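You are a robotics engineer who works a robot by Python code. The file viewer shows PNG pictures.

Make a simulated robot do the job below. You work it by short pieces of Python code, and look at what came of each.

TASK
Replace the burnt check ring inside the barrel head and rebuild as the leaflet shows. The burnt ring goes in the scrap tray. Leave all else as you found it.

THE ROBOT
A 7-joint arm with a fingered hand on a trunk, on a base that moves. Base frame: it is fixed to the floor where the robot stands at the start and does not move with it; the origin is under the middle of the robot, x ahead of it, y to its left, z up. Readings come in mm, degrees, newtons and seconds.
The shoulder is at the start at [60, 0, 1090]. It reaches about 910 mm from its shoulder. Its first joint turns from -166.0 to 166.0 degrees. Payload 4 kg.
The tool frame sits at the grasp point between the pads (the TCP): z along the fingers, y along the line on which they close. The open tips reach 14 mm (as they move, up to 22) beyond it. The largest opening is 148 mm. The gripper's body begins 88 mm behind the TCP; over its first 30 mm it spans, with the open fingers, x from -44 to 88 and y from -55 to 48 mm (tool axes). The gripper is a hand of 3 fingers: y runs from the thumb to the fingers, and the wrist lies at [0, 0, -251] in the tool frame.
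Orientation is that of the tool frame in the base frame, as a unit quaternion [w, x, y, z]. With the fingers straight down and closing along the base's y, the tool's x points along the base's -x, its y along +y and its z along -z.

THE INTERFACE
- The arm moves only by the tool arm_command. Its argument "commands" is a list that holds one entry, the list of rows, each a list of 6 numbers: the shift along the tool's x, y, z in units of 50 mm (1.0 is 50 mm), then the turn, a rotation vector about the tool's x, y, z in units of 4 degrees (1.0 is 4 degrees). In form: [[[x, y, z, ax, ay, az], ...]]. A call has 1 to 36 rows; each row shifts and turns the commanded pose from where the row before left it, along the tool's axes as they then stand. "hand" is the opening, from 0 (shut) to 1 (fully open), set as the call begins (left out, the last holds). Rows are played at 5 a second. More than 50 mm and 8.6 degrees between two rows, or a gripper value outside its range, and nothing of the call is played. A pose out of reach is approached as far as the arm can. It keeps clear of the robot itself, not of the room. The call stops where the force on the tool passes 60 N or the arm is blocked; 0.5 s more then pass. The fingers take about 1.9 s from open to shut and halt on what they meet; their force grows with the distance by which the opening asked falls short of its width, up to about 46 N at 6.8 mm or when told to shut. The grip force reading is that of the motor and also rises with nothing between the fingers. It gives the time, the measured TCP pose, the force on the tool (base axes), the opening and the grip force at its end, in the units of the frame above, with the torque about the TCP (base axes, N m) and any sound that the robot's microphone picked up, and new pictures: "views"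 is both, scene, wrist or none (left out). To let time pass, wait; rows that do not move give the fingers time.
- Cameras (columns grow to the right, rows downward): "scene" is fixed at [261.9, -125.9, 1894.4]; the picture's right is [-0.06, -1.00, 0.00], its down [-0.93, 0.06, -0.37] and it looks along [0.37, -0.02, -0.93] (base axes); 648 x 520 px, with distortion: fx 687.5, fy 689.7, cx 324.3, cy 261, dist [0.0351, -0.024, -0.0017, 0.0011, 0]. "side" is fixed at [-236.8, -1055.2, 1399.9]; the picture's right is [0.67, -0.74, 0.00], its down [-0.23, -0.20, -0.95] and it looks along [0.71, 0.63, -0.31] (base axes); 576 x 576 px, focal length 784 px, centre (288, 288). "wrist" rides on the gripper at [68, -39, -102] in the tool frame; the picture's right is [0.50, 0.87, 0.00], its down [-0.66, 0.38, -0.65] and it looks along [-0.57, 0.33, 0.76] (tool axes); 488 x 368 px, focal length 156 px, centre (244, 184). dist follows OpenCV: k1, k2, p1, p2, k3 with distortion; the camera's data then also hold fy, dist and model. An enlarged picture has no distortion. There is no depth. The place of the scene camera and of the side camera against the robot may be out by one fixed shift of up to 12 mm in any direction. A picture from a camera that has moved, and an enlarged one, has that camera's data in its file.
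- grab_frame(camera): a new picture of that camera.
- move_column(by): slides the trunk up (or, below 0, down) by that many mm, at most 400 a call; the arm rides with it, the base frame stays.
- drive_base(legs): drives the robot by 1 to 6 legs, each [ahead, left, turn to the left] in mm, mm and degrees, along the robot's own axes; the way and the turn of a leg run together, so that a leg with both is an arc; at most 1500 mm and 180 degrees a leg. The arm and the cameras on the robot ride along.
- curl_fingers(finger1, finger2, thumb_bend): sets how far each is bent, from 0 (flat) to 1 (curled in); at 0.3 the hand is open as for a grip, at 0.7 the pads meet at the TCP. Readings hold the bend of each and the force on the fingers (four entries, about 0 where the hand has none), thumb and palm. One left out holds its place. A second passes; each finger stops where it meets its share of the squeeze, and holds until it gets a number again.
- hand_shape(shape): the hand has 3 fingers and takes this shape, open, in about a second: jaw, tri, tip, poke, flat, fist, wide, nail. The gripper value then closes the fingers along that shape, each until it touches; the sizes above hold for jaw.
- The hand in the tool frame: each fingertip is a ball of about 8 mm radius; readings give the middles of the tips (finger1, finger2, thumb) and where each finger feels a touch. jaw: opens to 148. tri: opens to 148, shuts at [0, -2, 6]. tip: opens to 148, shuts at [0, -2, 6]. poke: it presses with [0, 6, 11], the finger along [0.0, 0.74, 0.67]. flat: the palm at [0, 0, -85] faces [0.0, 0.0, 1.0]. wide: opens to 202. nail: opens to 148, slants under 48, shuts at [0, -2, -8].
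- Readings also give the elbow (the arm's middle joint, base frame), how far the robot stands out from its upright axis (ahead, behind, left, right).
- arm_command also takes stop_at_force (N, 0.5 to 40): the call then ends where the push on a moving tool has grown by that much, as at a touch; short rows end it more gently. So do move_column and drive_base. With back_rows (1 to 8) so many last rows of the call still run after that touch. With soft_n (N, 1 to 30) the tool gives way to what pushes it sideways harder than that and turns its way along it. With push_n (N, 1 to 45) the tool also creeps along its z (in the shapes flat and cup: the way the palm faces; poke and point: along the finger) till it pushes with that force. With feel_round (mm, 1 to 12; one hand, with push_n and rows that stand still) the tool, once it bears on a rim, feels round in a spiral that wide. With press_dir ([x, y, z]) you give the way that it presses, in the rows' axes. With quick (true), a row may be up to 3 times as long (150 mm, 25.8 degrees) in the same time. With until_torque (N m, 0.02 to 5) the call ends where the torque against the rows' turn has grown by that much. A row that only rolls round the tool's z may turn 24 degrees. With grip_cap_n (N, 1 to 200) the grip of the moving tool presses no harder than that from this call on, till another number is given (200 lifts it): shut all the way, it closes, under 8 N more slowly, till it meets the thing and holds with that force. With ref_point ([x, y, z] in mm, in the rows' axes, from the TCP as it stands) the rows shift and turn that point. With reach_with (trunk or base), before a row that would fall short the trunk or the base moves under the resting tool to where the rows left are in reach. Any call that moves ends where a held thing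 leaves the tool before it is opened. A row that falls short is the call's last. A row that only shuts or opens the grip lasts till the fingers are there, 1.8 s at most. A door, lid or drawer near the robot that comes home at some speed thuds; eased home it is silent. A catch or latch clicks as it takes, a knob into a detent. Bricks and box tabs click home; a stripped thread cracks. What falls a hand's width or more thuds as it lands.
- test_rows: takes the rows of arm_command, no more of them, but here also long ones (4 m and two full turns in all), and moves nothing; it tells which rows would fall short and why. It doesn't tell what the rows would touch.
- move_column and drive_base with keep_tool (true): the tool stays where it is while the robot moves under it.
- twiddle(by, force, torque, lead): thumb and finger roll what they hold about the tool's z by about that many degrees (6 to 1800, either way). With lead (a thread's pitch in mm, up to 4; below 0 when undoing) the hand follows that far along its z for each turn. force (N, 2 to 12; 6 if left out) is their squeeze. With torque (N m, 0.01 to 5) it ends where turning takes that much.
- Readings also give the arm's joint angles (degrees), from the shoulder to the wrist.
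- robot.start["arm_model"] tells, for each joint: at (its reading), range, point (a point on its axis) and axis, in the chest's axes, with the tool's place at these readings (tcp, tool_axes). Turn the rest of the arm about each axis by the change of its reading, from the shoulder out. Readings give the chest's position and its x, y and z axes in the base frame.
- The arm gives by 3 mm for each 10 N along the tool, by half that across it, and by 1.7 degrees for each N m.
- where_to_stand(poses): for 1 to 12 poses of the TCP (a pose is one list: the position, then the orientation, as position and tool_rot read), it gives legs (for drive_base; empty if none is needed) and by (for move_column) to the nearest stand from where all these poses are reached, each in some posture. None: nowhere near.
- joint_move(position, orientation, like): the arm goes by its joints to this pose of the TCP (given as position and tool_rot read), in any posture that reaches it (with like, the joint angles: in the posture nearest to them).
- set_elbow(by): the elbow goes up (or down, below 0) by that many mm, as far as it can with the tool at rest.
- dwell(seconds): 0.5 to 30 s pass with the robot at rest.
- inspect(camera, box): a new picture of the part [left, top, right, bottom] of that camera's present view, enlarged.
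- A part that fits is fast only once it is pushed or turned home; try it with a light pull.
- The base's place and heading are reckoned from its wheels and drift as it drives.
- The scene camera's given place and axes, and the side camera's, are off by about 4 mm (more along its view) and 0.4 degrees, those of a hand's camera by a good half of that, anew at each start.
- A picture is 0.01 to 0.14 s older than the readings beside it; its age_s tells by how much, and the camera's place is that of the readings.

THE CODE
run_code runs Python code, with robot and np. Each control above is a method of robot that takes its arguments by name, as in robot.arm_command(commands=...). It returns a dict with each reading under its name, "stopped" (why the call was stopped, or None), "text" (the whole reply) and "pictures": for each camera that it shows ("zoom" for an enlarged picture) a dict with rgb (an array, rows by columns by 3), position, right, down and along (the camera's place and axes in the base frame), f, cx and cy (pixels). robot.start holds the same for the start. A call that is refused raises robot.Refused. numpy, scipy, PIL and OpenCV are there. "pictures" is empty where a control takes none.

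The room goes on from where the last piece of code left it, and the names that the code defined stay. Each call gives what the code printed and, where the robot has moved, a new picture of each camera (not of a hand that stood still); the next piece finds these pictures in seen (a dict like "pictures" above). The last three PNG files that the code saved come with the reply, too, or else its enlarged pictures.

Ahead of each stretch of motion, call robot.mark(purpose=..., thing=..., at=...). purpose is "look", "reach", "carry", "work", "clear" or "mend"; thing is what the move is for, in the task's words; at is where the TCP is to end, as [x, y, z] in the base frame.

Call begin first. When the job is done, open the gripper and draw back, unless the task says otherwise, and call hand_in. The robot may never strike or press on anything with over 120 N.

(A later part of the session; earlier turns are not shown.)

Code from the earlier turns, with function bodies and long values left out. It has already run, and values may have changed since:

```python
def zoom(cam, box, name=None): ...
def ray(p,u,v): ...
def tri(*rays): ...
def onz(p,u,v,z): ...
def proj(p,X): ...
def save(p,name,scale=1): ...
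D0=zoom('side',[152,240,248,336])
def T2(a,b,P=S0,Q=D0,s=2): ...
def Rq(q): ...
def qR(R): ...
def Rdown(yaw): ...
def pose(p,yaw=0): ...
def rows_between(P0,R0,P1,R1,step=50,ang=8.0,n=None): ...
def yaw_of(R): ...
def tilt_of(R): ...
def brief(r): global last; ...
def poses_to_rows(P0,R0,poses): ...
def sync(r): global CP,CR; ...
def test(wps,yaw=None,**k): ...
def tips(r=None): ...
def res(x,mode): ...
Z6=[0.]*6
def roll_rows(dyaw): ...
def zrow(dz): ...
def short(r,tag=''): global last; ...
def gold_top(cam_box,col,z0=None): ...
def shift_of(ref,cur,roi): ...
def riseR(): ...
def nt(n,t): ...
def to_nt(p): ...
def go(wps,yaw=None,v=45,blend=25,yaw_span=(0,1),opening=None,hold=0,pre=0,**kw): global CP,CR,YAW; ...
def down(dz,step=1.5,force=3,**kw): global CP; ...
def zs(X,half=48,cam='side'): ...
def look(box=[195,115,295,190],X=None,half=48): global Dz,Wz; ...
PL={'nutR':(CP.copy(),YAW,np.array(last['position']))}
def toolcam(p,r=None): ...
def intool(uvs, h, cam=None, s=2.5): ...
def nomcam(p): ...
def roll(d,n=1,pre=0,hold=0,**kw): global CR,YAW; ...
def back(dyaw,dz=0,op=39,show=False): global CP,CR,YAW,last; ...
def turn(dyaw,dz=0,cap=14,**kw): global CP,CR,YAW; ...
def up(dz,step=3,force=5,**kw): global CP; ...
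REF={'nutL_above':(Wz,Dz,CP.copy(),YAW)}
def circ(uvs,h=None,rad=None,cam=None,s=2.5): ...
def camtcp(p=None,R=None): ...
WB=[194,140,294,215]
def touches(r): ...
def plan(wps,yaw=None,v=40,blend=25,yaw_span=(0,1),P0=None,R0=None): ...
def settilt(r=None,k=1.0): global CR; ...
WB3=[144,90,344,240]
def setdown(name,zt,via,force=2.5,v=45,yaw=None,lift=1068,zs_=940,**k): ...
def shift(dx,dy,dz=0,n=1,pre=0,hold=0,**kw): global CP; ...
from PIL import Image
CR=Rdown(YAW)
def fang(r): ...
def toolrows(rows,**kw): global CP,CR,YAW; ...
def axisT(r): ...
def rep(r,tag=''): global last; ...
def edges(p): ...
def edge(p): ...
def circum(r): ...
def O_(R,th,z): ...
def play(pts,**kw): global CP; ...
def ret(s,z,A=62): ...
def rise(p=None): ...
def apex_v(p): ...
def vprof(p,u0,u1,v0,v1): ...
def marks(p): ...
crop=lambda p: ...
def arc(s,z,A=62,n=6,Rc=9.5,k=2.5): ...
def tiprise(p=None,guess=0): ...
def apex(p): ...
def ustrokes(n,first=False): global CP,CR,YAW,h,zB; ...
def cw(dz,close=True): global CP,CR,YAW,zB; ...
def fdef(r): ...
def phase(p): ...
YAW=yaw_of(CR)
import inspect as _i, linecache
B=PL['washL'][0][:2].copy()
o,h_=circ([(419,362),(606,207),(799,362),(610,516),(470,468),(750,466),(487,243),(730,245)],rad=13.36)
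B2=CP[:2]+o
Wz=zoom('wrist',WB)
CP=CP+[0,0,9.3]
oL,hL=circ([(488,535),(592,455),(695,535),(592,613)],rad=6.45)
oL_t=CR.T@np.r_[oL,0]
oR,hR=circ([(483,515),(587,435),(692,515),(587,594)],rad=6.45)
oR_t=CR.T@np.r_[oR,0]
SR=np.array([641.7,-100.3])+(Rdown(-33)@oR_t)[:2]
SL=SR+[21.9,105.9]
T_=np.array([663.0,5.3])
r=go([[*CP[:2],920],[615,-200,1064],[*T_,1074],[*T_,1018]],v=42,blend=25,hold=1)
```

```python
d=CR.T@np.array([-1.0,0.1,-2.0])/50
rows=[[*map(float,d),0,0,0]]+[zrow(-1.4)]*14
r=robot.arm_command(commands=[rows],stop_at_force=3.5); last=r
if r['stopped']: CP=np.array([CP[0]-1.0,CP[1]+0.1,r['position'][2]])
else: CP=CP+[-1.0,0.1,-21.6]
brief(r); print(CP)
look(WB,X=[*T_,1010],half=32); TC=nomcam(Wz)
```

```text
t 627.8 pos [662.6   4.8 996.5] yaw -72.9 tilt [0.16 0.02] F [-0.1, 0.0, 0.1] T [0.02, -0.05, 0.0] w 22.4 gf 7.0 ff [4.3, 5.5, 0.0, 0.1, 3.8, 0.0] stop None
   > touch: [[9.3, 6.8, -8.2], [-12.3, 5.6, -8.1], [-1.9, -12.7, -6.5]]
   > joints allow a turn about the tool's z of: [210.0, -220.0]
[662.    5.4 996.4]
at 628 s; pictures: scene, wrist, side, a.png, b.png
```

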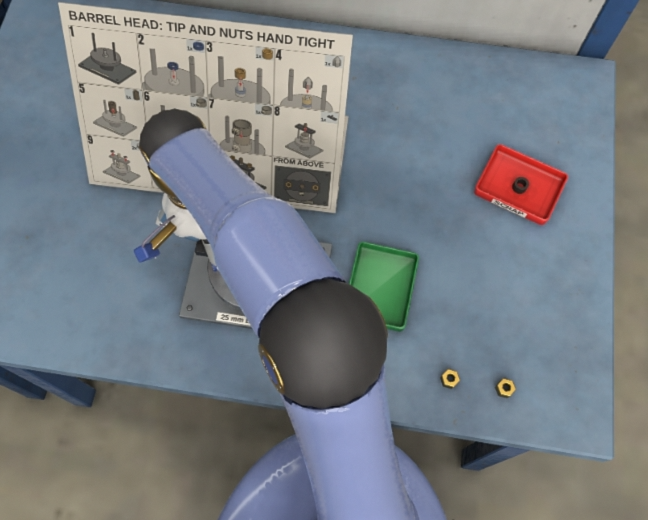

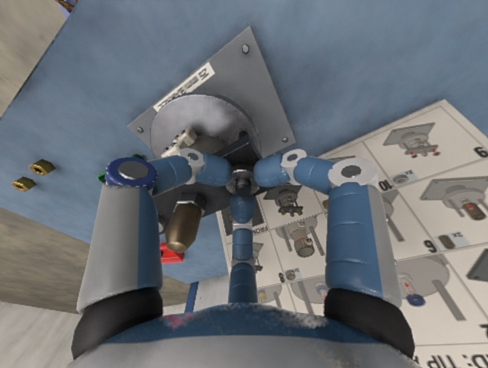

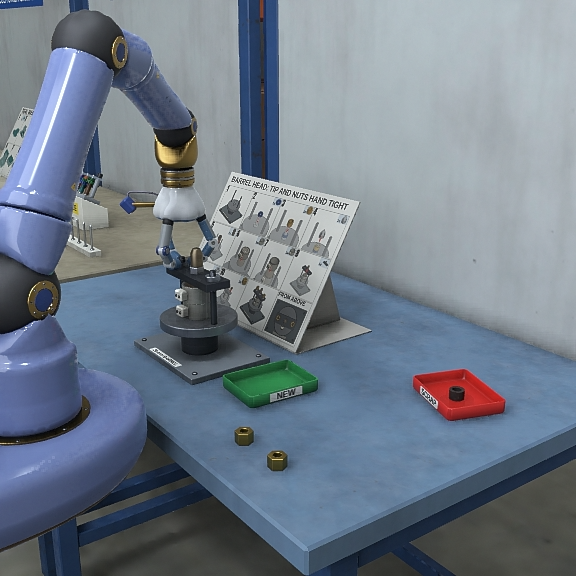

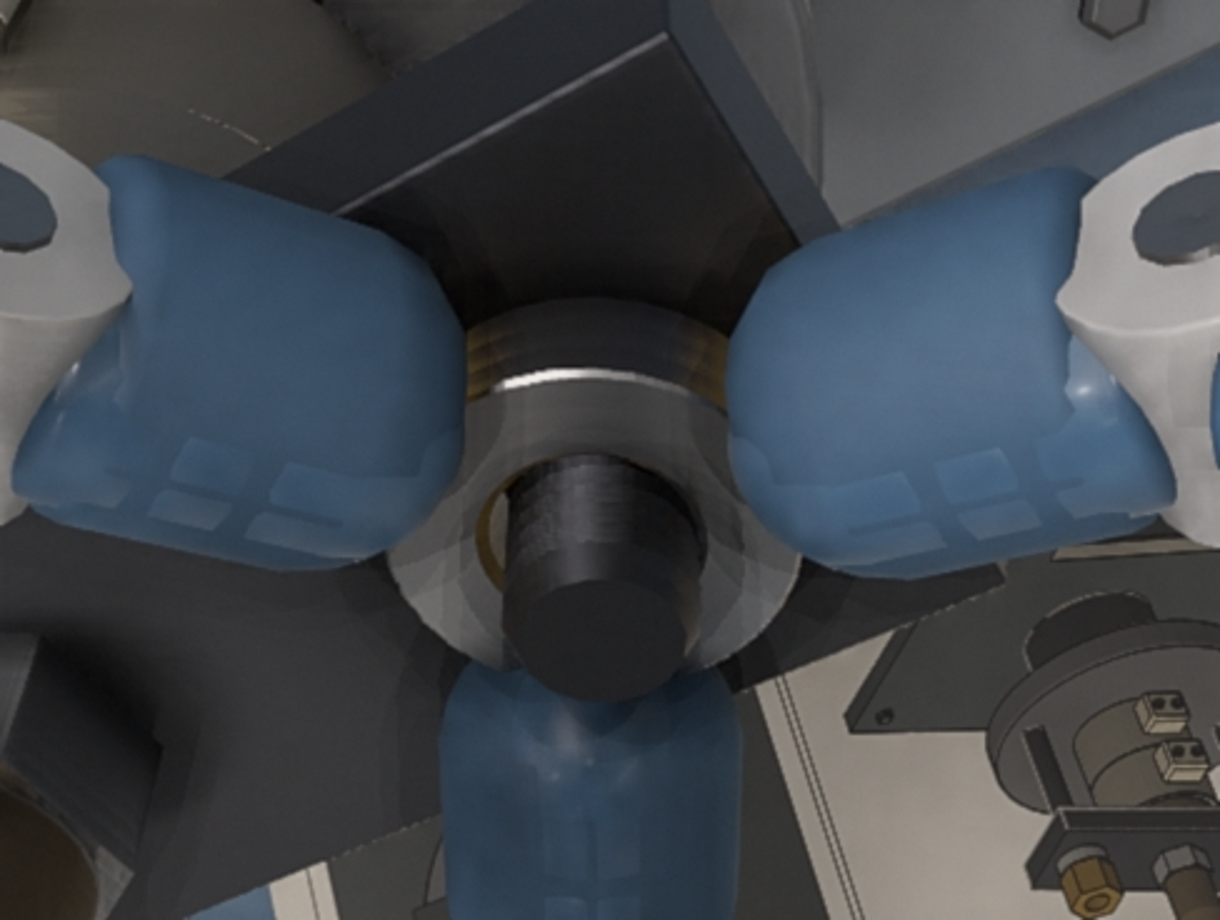

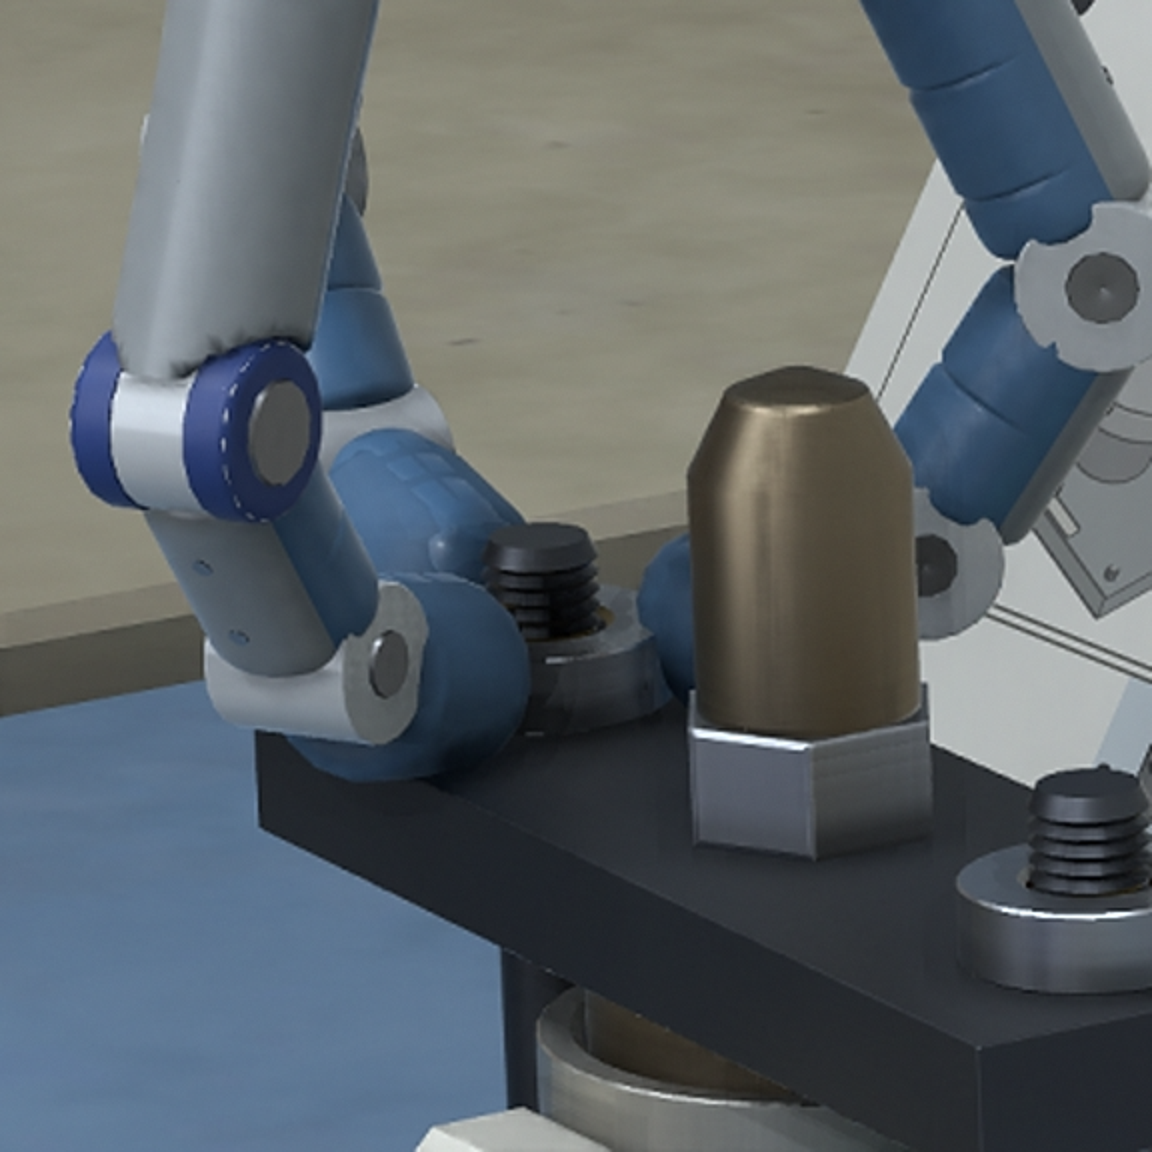

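```python
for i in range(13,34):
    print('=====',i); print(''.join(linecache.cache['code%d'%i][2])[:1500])
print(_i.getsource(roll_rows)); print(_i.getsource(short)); print(REF['nutL_above'][2:])
save(REF['nutL_above'][0],'a.png',2); save(REF['nutL_above'][1],'b.png',1.5)
```

```text
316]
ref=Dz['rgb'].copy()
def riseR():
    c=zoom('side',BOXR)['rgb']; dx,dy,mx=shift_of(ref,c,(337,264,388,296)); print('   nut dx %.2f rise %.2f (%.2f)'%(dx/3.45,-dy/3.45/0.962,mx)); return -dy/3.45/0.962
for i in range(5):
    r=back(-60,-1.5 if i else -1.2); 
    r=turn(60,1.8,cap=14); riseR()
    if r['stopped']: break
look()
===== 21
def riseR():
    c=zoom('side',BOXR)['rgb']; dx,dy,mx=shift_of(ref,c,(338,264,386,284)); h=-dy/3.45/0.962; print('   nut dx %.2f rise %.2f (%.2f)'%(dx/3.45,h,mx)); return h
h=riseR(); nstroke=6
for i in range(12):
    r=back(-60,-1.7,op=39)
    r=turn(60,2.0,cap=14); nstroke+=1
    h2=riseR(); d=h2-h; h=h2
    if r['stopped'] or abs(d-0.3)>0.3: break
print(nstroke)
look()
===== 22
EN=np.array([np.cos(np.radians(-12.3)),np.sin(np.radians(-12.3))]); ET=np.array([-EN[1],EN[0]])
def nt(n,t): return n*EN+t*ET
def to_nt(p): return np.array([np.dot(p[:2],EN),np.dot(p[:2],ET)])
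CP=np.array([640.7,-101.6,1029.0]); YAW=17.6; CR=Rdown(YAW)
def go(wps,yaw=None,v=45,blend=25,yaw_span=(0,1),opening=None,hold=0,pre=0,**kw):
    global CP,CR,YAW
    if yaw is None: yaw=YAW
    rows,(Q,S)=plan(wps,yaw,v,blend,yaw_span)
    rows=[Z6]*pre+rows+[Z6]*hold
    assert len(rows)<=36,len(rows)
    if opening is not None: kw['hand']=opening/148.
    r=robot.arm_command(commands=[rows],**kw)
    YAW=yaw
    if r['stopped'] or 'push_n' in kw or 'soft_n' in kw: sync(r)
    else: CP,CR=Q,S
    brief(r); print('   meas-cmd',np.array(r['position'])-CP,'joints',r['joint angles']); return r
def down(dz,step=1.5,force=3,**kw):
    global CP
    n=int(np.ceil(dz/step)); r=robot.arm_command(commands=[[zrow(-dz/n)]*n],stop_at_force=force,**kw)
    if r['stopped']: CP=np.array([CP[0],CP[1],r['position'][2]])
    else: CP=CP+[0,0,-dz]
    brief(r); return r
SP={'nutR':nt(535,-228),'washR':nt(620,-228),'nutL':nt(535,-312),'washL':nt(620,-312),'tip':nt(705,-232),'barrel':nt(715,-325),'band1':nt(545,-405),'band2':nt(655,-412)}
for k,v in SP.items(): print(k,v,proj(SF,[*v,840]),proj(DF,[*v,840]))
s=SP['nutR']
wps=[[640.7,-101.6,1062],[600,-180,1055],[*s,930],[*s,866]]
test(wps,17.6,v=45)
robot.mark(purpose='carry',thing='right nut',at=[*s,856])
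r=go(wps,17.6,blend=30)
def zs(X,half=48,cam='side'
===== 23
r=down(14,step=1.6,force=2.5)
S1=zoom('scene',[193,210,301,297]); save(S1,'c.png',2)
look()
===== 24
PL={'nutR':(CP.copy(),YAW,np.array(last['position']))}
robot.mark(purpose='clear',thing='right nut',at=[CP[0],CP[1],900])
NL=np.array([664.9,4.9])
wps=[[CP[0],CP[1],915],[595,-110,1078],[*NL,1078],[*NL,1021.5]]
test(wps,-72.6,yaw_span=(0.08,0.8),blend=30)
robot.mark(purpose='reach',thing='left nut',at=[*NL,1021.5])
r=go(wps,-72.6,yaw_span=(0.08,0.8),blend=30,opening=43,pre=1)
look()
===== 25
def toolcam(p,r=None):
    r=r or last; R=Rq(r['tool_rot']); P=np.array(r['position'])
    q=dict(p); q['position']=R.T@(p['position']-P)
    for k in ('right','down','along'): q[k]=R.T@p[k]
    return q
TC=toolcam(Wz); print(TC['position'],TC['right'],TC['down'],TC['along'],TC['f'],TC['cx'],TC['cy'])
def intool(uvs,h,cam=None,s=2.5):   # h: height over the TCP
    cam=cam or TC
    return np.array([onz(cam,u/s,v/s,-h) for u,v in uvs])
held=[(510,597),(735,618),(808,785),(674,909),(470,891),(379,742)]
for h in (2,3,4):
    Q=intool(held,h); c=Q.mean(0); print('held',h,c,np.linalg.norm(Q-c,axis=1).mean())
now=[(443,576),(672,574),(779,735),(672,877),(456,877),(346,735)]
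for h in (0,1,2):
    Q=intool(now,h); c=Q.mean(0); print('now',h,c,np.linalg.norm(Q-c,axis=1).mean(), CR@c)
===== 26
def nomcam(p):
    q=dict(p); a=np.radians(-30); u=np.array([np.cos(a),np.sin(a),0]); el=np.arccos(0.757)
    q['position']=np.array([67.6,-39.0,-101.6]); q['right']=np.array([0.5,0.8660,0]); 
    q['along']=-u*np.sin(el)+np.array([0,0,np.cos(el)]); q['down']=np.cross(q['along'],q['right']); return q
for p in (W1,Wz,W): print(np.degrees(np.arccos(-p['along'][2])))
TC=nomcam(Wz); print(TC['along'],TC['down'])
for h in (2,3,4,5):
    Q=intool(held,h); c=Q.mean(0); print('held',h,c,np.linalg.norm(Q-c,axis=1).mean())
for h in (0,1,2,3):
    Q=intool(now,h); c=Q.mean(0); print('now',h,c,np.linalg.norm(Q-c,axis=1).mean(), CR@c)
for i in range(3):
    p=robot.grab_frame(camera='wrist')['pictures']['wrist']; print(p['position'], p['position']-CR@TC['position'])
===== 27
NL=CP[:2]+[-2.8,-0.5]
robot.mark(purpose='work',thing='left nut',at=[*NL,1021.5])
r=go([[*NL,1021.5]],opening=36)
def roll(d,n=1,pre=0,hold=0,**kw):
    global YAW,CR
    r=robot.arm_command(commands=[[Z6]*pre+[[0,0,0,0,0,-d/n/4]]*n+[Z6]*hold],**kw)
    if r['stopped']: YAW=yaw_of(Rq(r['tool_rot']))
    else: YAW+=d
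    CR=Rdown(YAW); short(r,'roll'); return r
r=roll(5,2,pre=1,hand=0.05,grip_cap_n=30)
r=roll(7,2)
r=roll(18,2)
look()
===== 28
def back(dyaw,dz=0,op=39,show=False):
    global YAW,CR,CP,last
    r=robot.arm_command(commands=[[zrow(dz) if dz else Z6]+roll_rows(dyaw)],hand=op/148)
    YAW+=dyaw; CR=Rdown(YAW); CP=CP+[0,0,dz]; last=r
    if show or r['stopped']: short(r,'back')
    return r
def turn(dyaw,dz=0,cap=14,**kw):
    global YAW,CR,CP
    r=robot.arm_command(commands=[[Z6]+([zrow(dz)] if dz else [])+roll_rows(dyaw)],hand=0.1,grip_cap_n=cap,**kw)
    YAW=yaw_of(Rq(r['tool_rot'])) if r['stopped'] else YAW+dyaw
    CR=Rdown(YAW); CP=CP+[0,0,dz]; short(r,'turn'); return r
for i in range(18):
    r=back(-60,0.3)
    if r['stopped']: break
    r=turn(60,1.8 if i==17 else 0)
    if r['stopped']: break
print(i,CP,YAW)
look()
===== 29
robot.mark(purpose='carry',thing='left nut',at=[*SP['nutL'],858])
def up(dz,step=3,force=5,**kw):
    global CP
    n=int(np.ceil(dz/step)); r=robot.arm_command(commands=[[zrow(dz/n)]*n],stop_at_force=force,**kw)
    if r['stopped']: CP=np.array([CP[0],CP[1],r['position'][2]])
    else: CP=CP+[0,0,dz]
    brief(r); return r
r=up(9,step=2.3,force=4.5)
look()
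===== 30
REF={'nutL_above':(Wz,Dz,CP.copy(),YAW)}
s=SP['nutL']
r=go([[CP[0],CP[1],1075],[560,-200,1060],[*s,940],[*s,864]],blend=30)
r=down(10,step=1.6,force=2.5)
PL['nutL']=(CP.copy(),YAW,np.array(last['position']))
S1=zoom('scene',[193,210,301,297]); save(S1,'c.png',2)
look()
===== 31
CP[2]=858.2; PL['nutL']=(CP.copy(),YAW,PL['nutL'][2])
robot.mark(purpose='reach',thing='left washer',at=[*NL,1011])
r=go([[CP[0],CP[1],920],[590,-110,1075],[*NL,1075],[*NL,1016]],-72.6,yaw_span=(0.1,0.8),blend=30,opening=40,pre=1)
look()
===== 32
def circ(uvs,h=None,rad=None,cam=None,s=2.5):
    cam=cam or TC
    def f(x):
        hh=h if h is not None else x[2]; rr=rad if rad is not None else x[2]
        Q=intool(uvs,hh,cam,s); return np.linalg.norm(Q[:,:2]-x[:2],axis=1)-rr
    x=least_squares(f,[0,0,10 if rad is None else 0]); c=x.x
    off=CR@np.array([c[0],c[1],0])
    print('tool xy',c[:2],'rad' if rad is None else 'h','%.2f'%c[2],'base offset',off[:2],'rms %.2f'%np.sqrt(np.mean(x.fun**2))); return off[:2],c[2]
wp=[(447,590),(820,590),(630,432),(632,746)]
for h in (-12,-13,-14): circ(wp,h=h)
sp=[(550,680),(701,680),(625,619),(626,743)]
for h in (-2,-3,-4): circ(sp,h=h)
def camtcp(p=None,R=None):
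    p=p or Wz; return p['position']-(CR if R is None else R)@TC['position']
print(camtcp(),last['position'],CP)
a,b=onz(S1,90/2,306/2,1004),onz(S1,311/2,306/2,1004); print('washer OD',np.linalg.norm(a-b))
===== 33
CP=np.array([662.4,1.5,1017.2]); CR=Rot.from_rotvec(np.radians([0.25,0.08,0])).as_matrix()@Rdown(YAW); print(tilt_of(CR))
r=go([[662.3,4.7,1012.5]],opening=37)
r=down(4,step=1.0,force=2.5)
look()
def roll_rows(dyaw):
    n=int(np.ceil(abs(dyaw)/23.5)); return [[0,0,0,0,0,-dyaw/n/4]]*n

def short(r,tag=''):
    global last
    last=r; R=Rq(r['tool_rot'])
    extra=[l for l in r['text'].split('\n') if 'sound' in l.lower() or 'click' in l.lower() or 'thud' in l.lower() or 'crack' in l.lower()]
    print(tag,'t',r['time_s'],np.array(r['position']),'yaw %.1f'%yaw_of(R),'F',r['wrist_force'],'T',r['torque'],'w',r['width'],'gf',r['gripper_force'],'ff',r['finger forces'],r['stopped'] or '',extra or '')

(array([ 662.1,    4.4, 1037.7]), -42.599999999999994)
at 628 s; pictures: a.png, b.png
```

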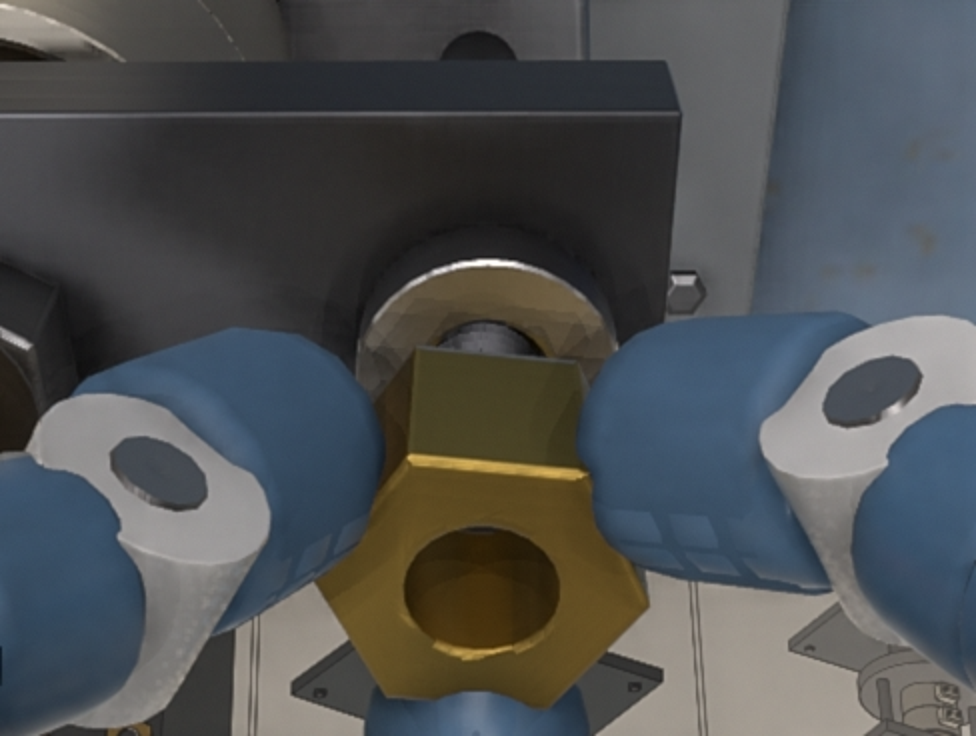

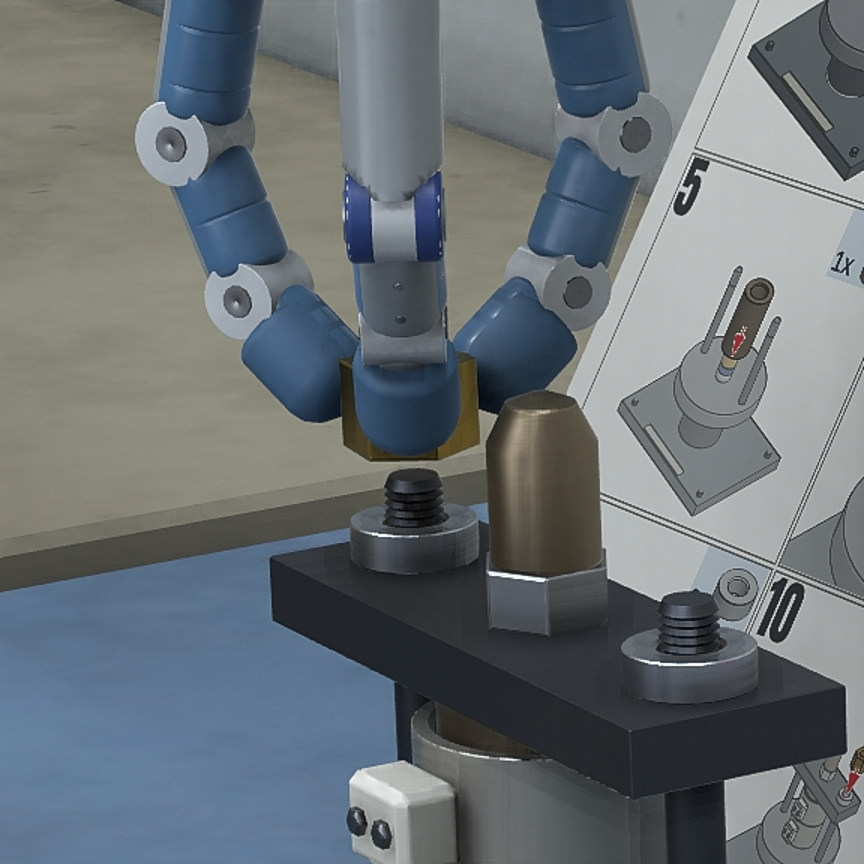

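```python
robot.mark(purpose='clear',thing='left washer',at=[662.3,4.8,1075])
r=robot.arm_command(commands=[[Z6,Z6]],hand=36/148); short(r,'open'); print(r['fingertips'])
assert r['width']>30
r=up(9,step=3,force=4)
assert not r['stopped']
B=PL['nutR'][0][:2].copy()
robot.mark(purpose='reach',thing='right nut',at=[*B,857])
r=go([[*CP[:2],1085],[590,-130,1078],[*B,965],[*B,940]],17.6,v=45,blend=25,yaw_span=(0.25,0.92))
r=robot.hand_shape(shape='tip'); short(r)
r=go([[*B,877]],opening=40,v=12,hold=2); last=r; print(r['fingertips'])
look(WB3,X=[*B,850],half=40); TC=nomcam(Wz)
D6=zoom('side',[152,240,248,336]); Image.fromarray(np.hstack([D0['rgb'],D6['rgb']])).resize((1728,864)).save('c.png')
```

```text
open t 629.4 [662.4   5.  996.9] yaw -72.9 F [-0.2, -0.2, -0.3] T [0.02, 0.01, -0.03] w 35.4 gf 0.0 ff [0.0, 0.0, 0.0, 0.1, 0.0, 0.0]  
[[21.9, 13.1, -7.9], [-22.0, 11.8, -8.2], [0.5, -26.4, -7.5]]
t 630.5 pos [ 660.6    5.  1006.3] yaw -72.8 tilt [ 0.25 -0.04] F [0.3, 0.4, -0.3] T [-0.02, -0.04, 0.03] w 35.4 gf 0.1 ff [0.0, 0.0, 0.0, 0.0, 0.0, 0.1] stop None
   > joints allow a turn about the tool's z of: [210.0, -220.0]
t 634.9 pos [ 472.9 -337.2  939.7] yaw 17.5 tilt [0.23 0.03] F [-0.6, -0.5, 0.1] T [0.03, 0.02, 0.03] w 35.4 gf 0.1 ff [0.1, 0.1, 0.1, 0.0, 0.0, 0.0] stop None
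   > joints allow a turn about the tool's z of: [320.0, -30.0]
   meas-cmd [-1.25 -0.46 -0.3 ] joints [12.0, 4.3, -9.9, 138.0, 1.4, 37.6, -142.0]
 t 635.8 [ 472.8 -337.1  939.6] yaw 17.5 F [0.6, 0.4, 0.4] T [0.02, -0.02, 0.01] w 146.5 gf 0.1 ff [0.0, 0.1, 0.0, 0.1, 0.0, 0.1]  
t 638.7 pos [ 474.  -335.2  878. ] yaw 17.5 tilt [0.23 0.03] F [-0.3, 0.7, 0.4] T [0.03, 0.02, 0.0] w 39.3 gf 0.1 ff [0.0, 0.0, 0.0, 0.1, 0.0, 0.1] stop None
   > mean force: [0.08, -0.07, -0.05]
   > joints allow a turn about the tool's z of: [360.0, -100.0]
   meas-cmd [-0.15  1.54  1.  ] joints [13.7, 14.9, -8.1, 140.8, 5.4, 24.4, -145.4]
[[23.7, 13.7, 6.4], [-24.3, 14.3, 6.0], [-1.0, -28.2, 6.0]]
at 639 s; pictures: scene, wrist, side, a.png, b.png, c.png
```

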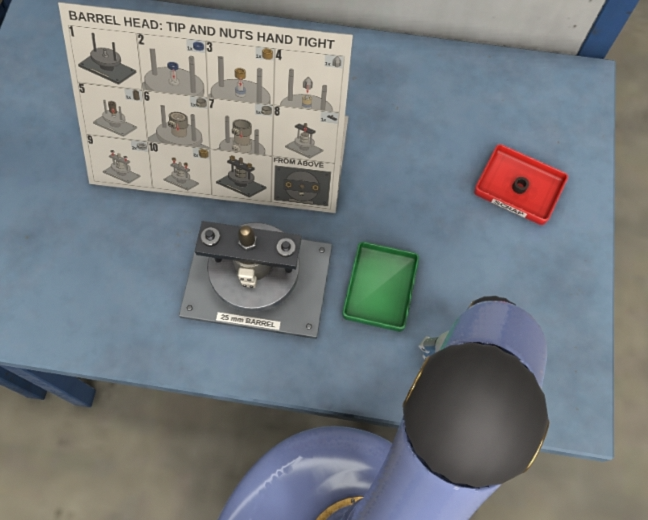

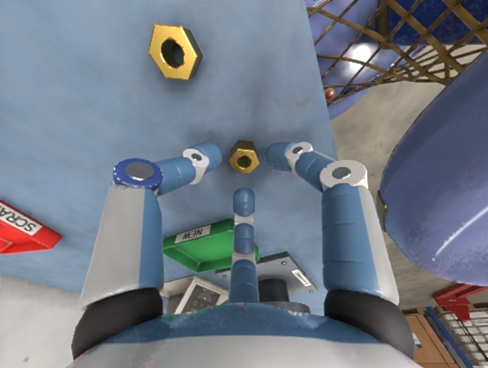

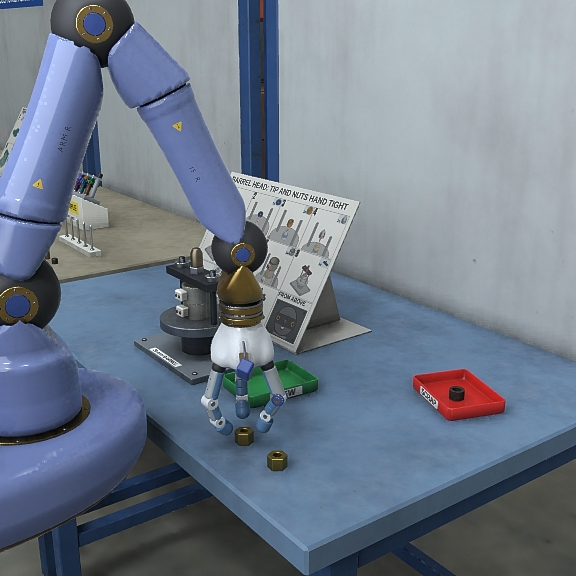

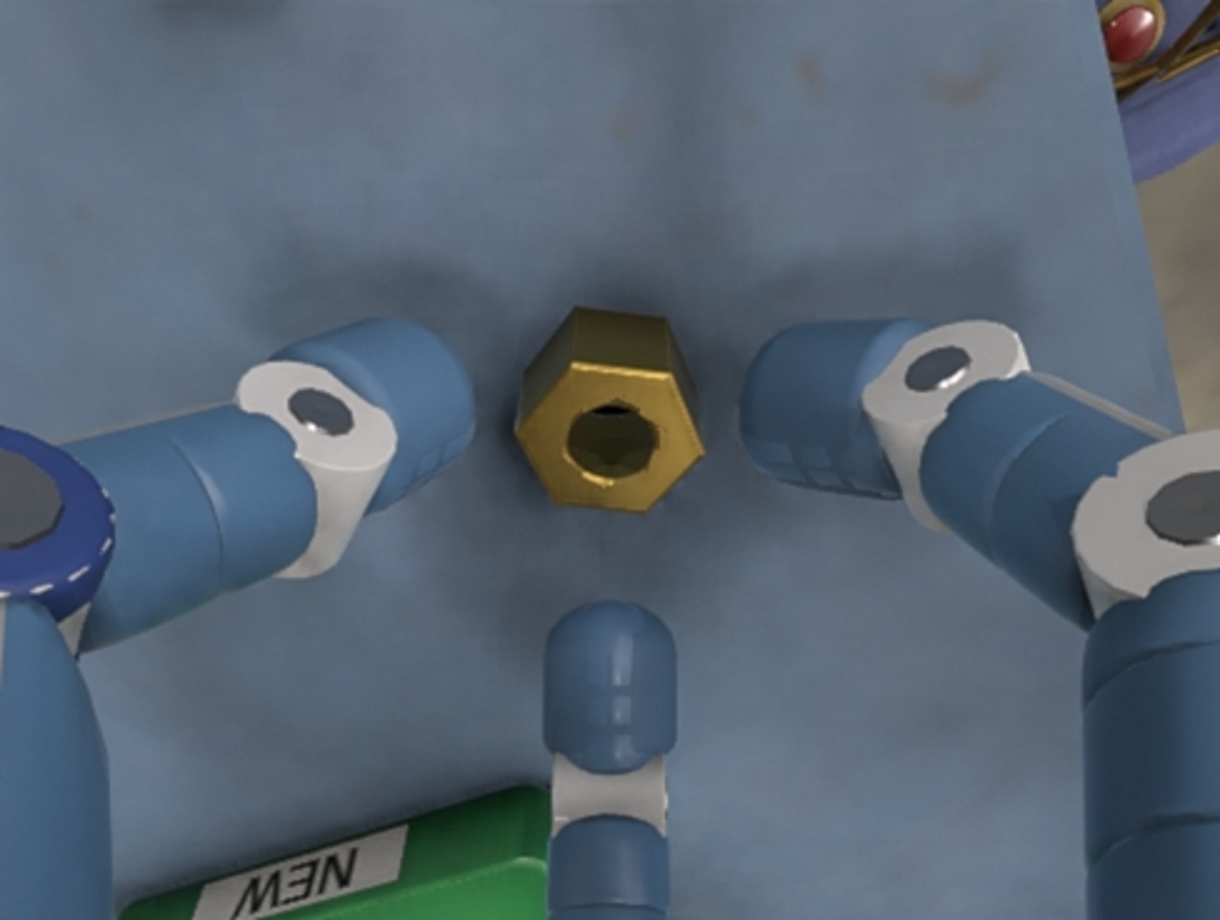

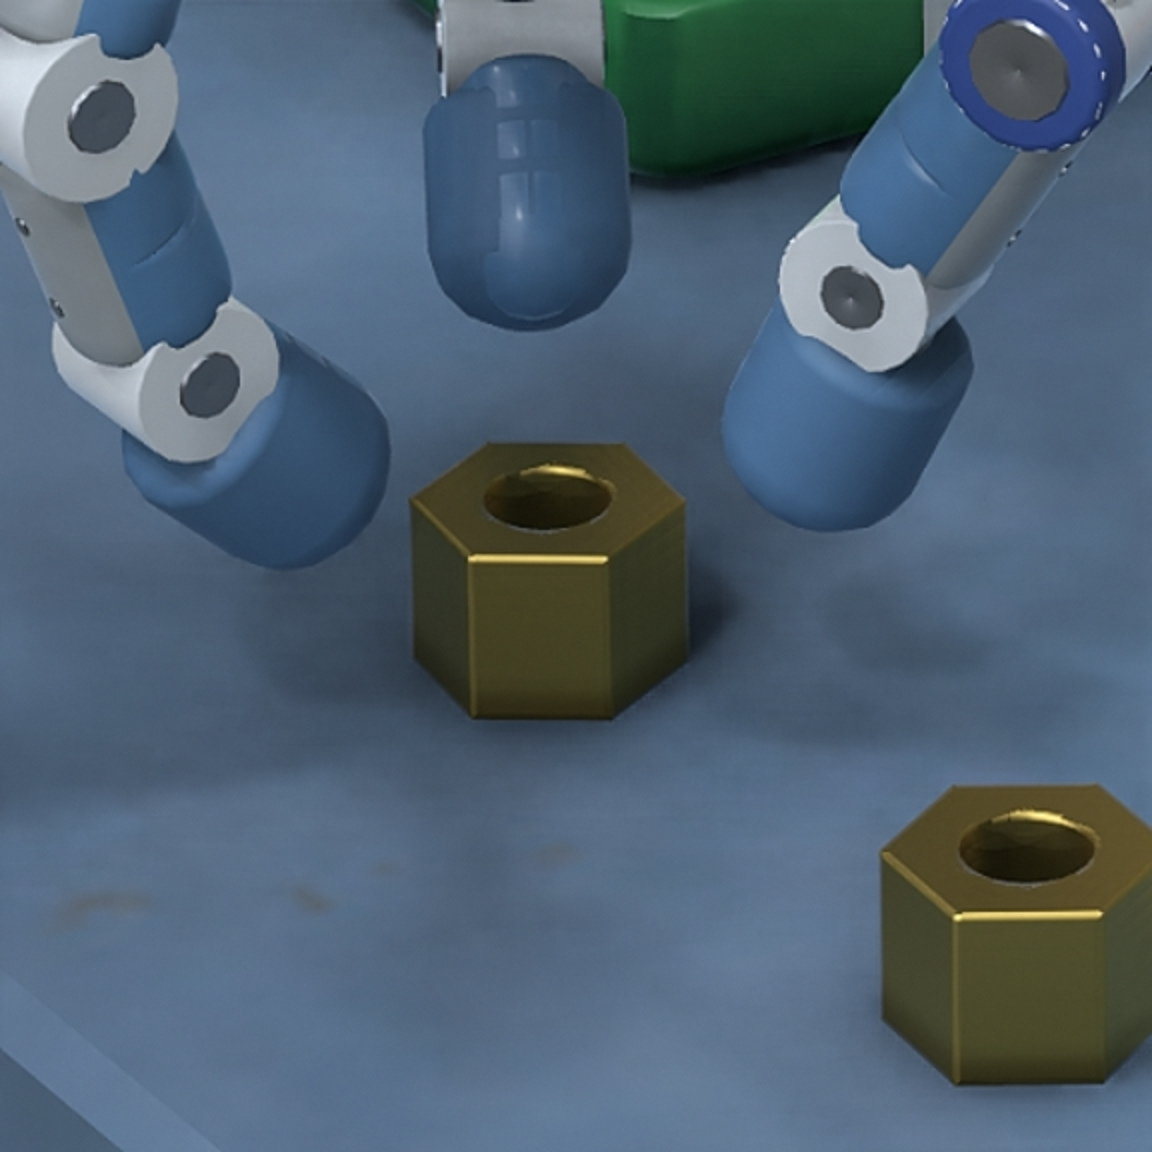

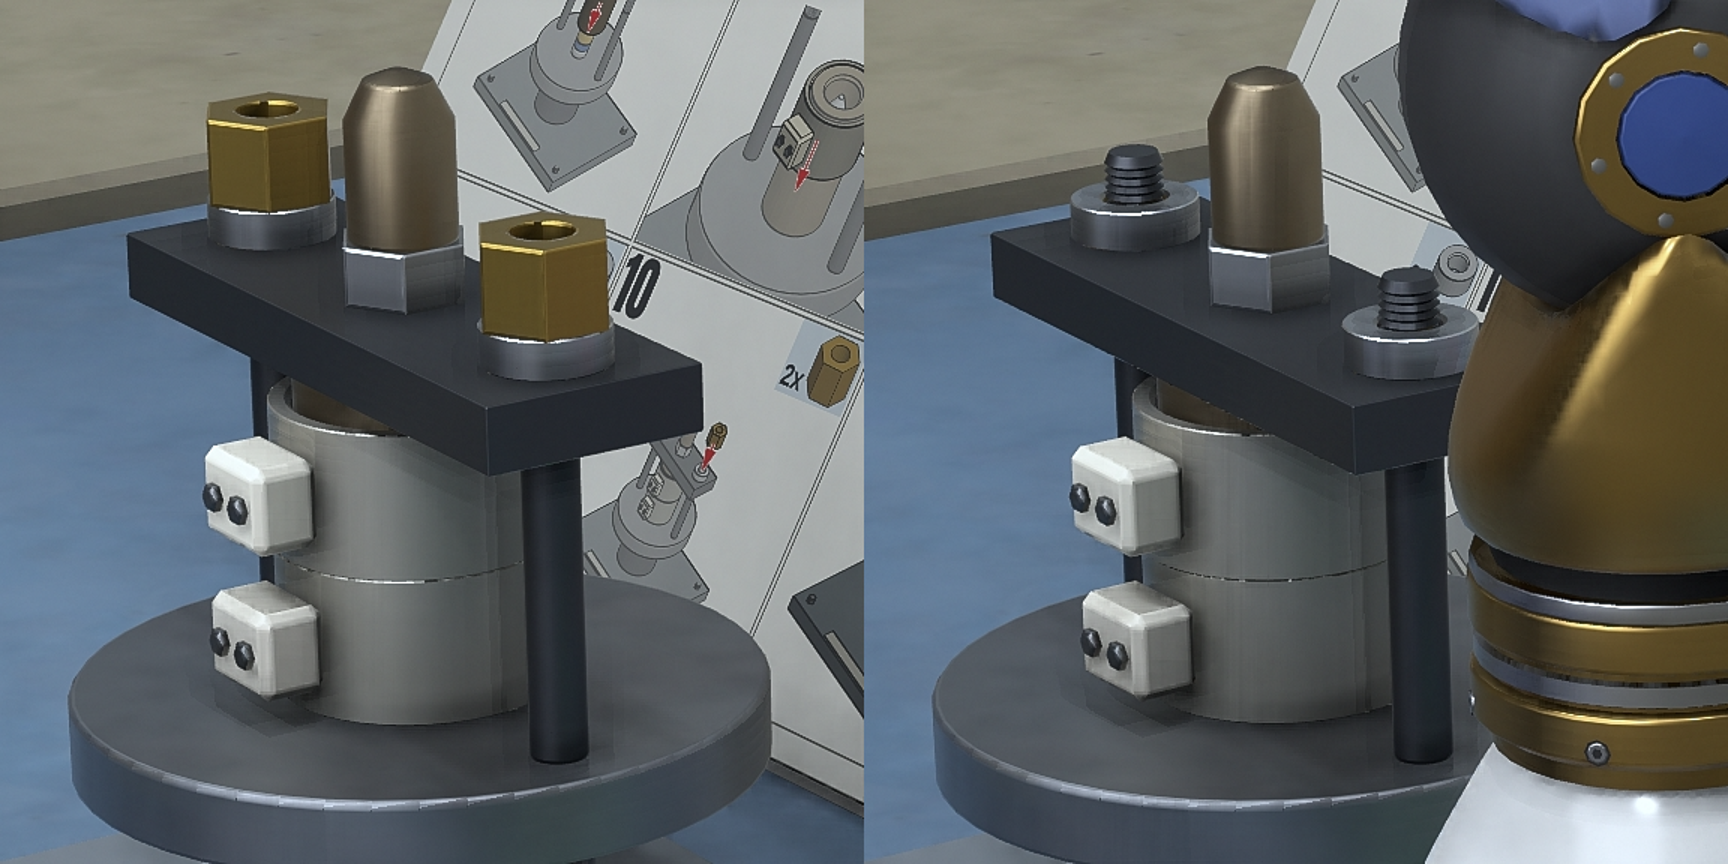

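```python
def hexfit(uvs,rad=13.86):
    o,h=circ(uvs,rad=rad); Q=intool(uvs,h); c=Q.mean(0)
    B_=(CR@(Q-c).T).T; ang=np.degrees(np.arctan2(B_[:,1],B_[:,0]))
    a=np.degrees(np.angle(np.exp(6j*np.radians(ang)).mean()))/6   # corner azimuth
    dy=((a-YAW)+30)%60-30     # fingers stand at yaw-90,+30,+150 => flats; corners at yaw+0 mod 60
    print('corner az %.1f'%a,'hand should turn by %.1f'%dy); return o,h,dy
o,h_,dy=hexfit([(572,364),(671,373),(705,453),(646,511),(556,502),(515,431)])
```

```text
tool xy [ 1.76 -0.78] h -16.63 base offset [-1.44 -1.28] rms 0.13
corner az 10.4 hand should turn by -7.2
at 639 s; pictures: none, as the robot has not moved
```

```python
B2=CP[:2]+[-0.6,-0.3]
r=go([[*B2,868],[*B2,857.3]],YAW-7,v=8,blend=3,opening=38,yaw_span=(0,0.6))
r=robot.arm_command(commands=[[Z6,Z6]],hand=0.1,grip_cap_n=14); brief(r); print(r['fingertips'])
assert 19<r['width']<27
robot.mark(purpose='carry',thing='right nut',at=[640.3,-101.2,1027])
T_=np.array([640.6,-101.0])
r=go([[*CP[:2],930],[605,-190,1058],[*T_,1068],[*T_,1037]],17.6,v=42,blend=25,yaw_span=(0.1,0.7),hold=1); last=r
print(r['fingertips'])
look(WB,X=[*T_,1015],half=32); TC=nomcam(Wz)
```

```text
t 640.0 pos [ 474.8 -335.9  860.2] yaw 10.4 tilt [ 0.24 -0.09] F [-0.1, 0.8, -0.3] T [-0.01, 0.01, 0.02] w 37.8 gf 0.0 ff [0.0, 0.1, 0.0, 0.0, 0.1, 0.1] stop None
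   > joints allow a turn about the tool's z of: [360.0, -100.0]
   meas-cmd [1.25 1.14 2.9 ] joints [13.6, 18.4, -8.4, 141.0, 7.9, 20.7, -140.7]
t 641.3 pos [ 474.8 -336.   860.1] yaw 10.4 tilt [ 0.24 -0.09] F [0.3, -0.3, 0.8] T [0.03, 0.01, 0.02] w 23.7 gf 14.5 ff [10.8, 10.8, 0.0, 0.1, 11.0, 0.0] stop None
   > mean force: [-0.17, -0.14, 0.13]
   > touch: [[10.4, 6.2, 5.5], [-10.2, 5.5, 5.8], [-0.5, -12.1, 4.8]]
   > joints allow a turn about the tool's z of: [360.0, -100.0]
[[15.5, 8.5, 5.5], [-15.8, 8.9, 5.2], [-0.7, -17.3, 4.7]]
t 644.7 pos [ 640.7 -100.9 1039.6] yaw 17.2 tilt [0.1  0.13] F [0.6, -0.1, -0.4] T [0.01, 0.02, -0.02] w 23.3 gf 13.7 ff [10.9, 11.7, 0.0, 0.1, 10.2, 0.1] stop None
   > touch: [[10.5, 5.4, 4.6], [-10.8, 5.8, 4.7], [0.4, -11.8, 5.4]]
   > joints allow a turn about the tool's z of: [280.0, -80.0]
   meas-cmd [0.1 0.1 2.6] joints [-14.3, 13.6, 9.1, 104.7, -2.2, 61.8, -94.4]
[[14.3, 8.4, 5.0], [-15.8, 8.9, 5.2], [0.2, -16.8, 5.1]]
at 645 s; pictures: scene, wrist, side, a.png, b.png
```

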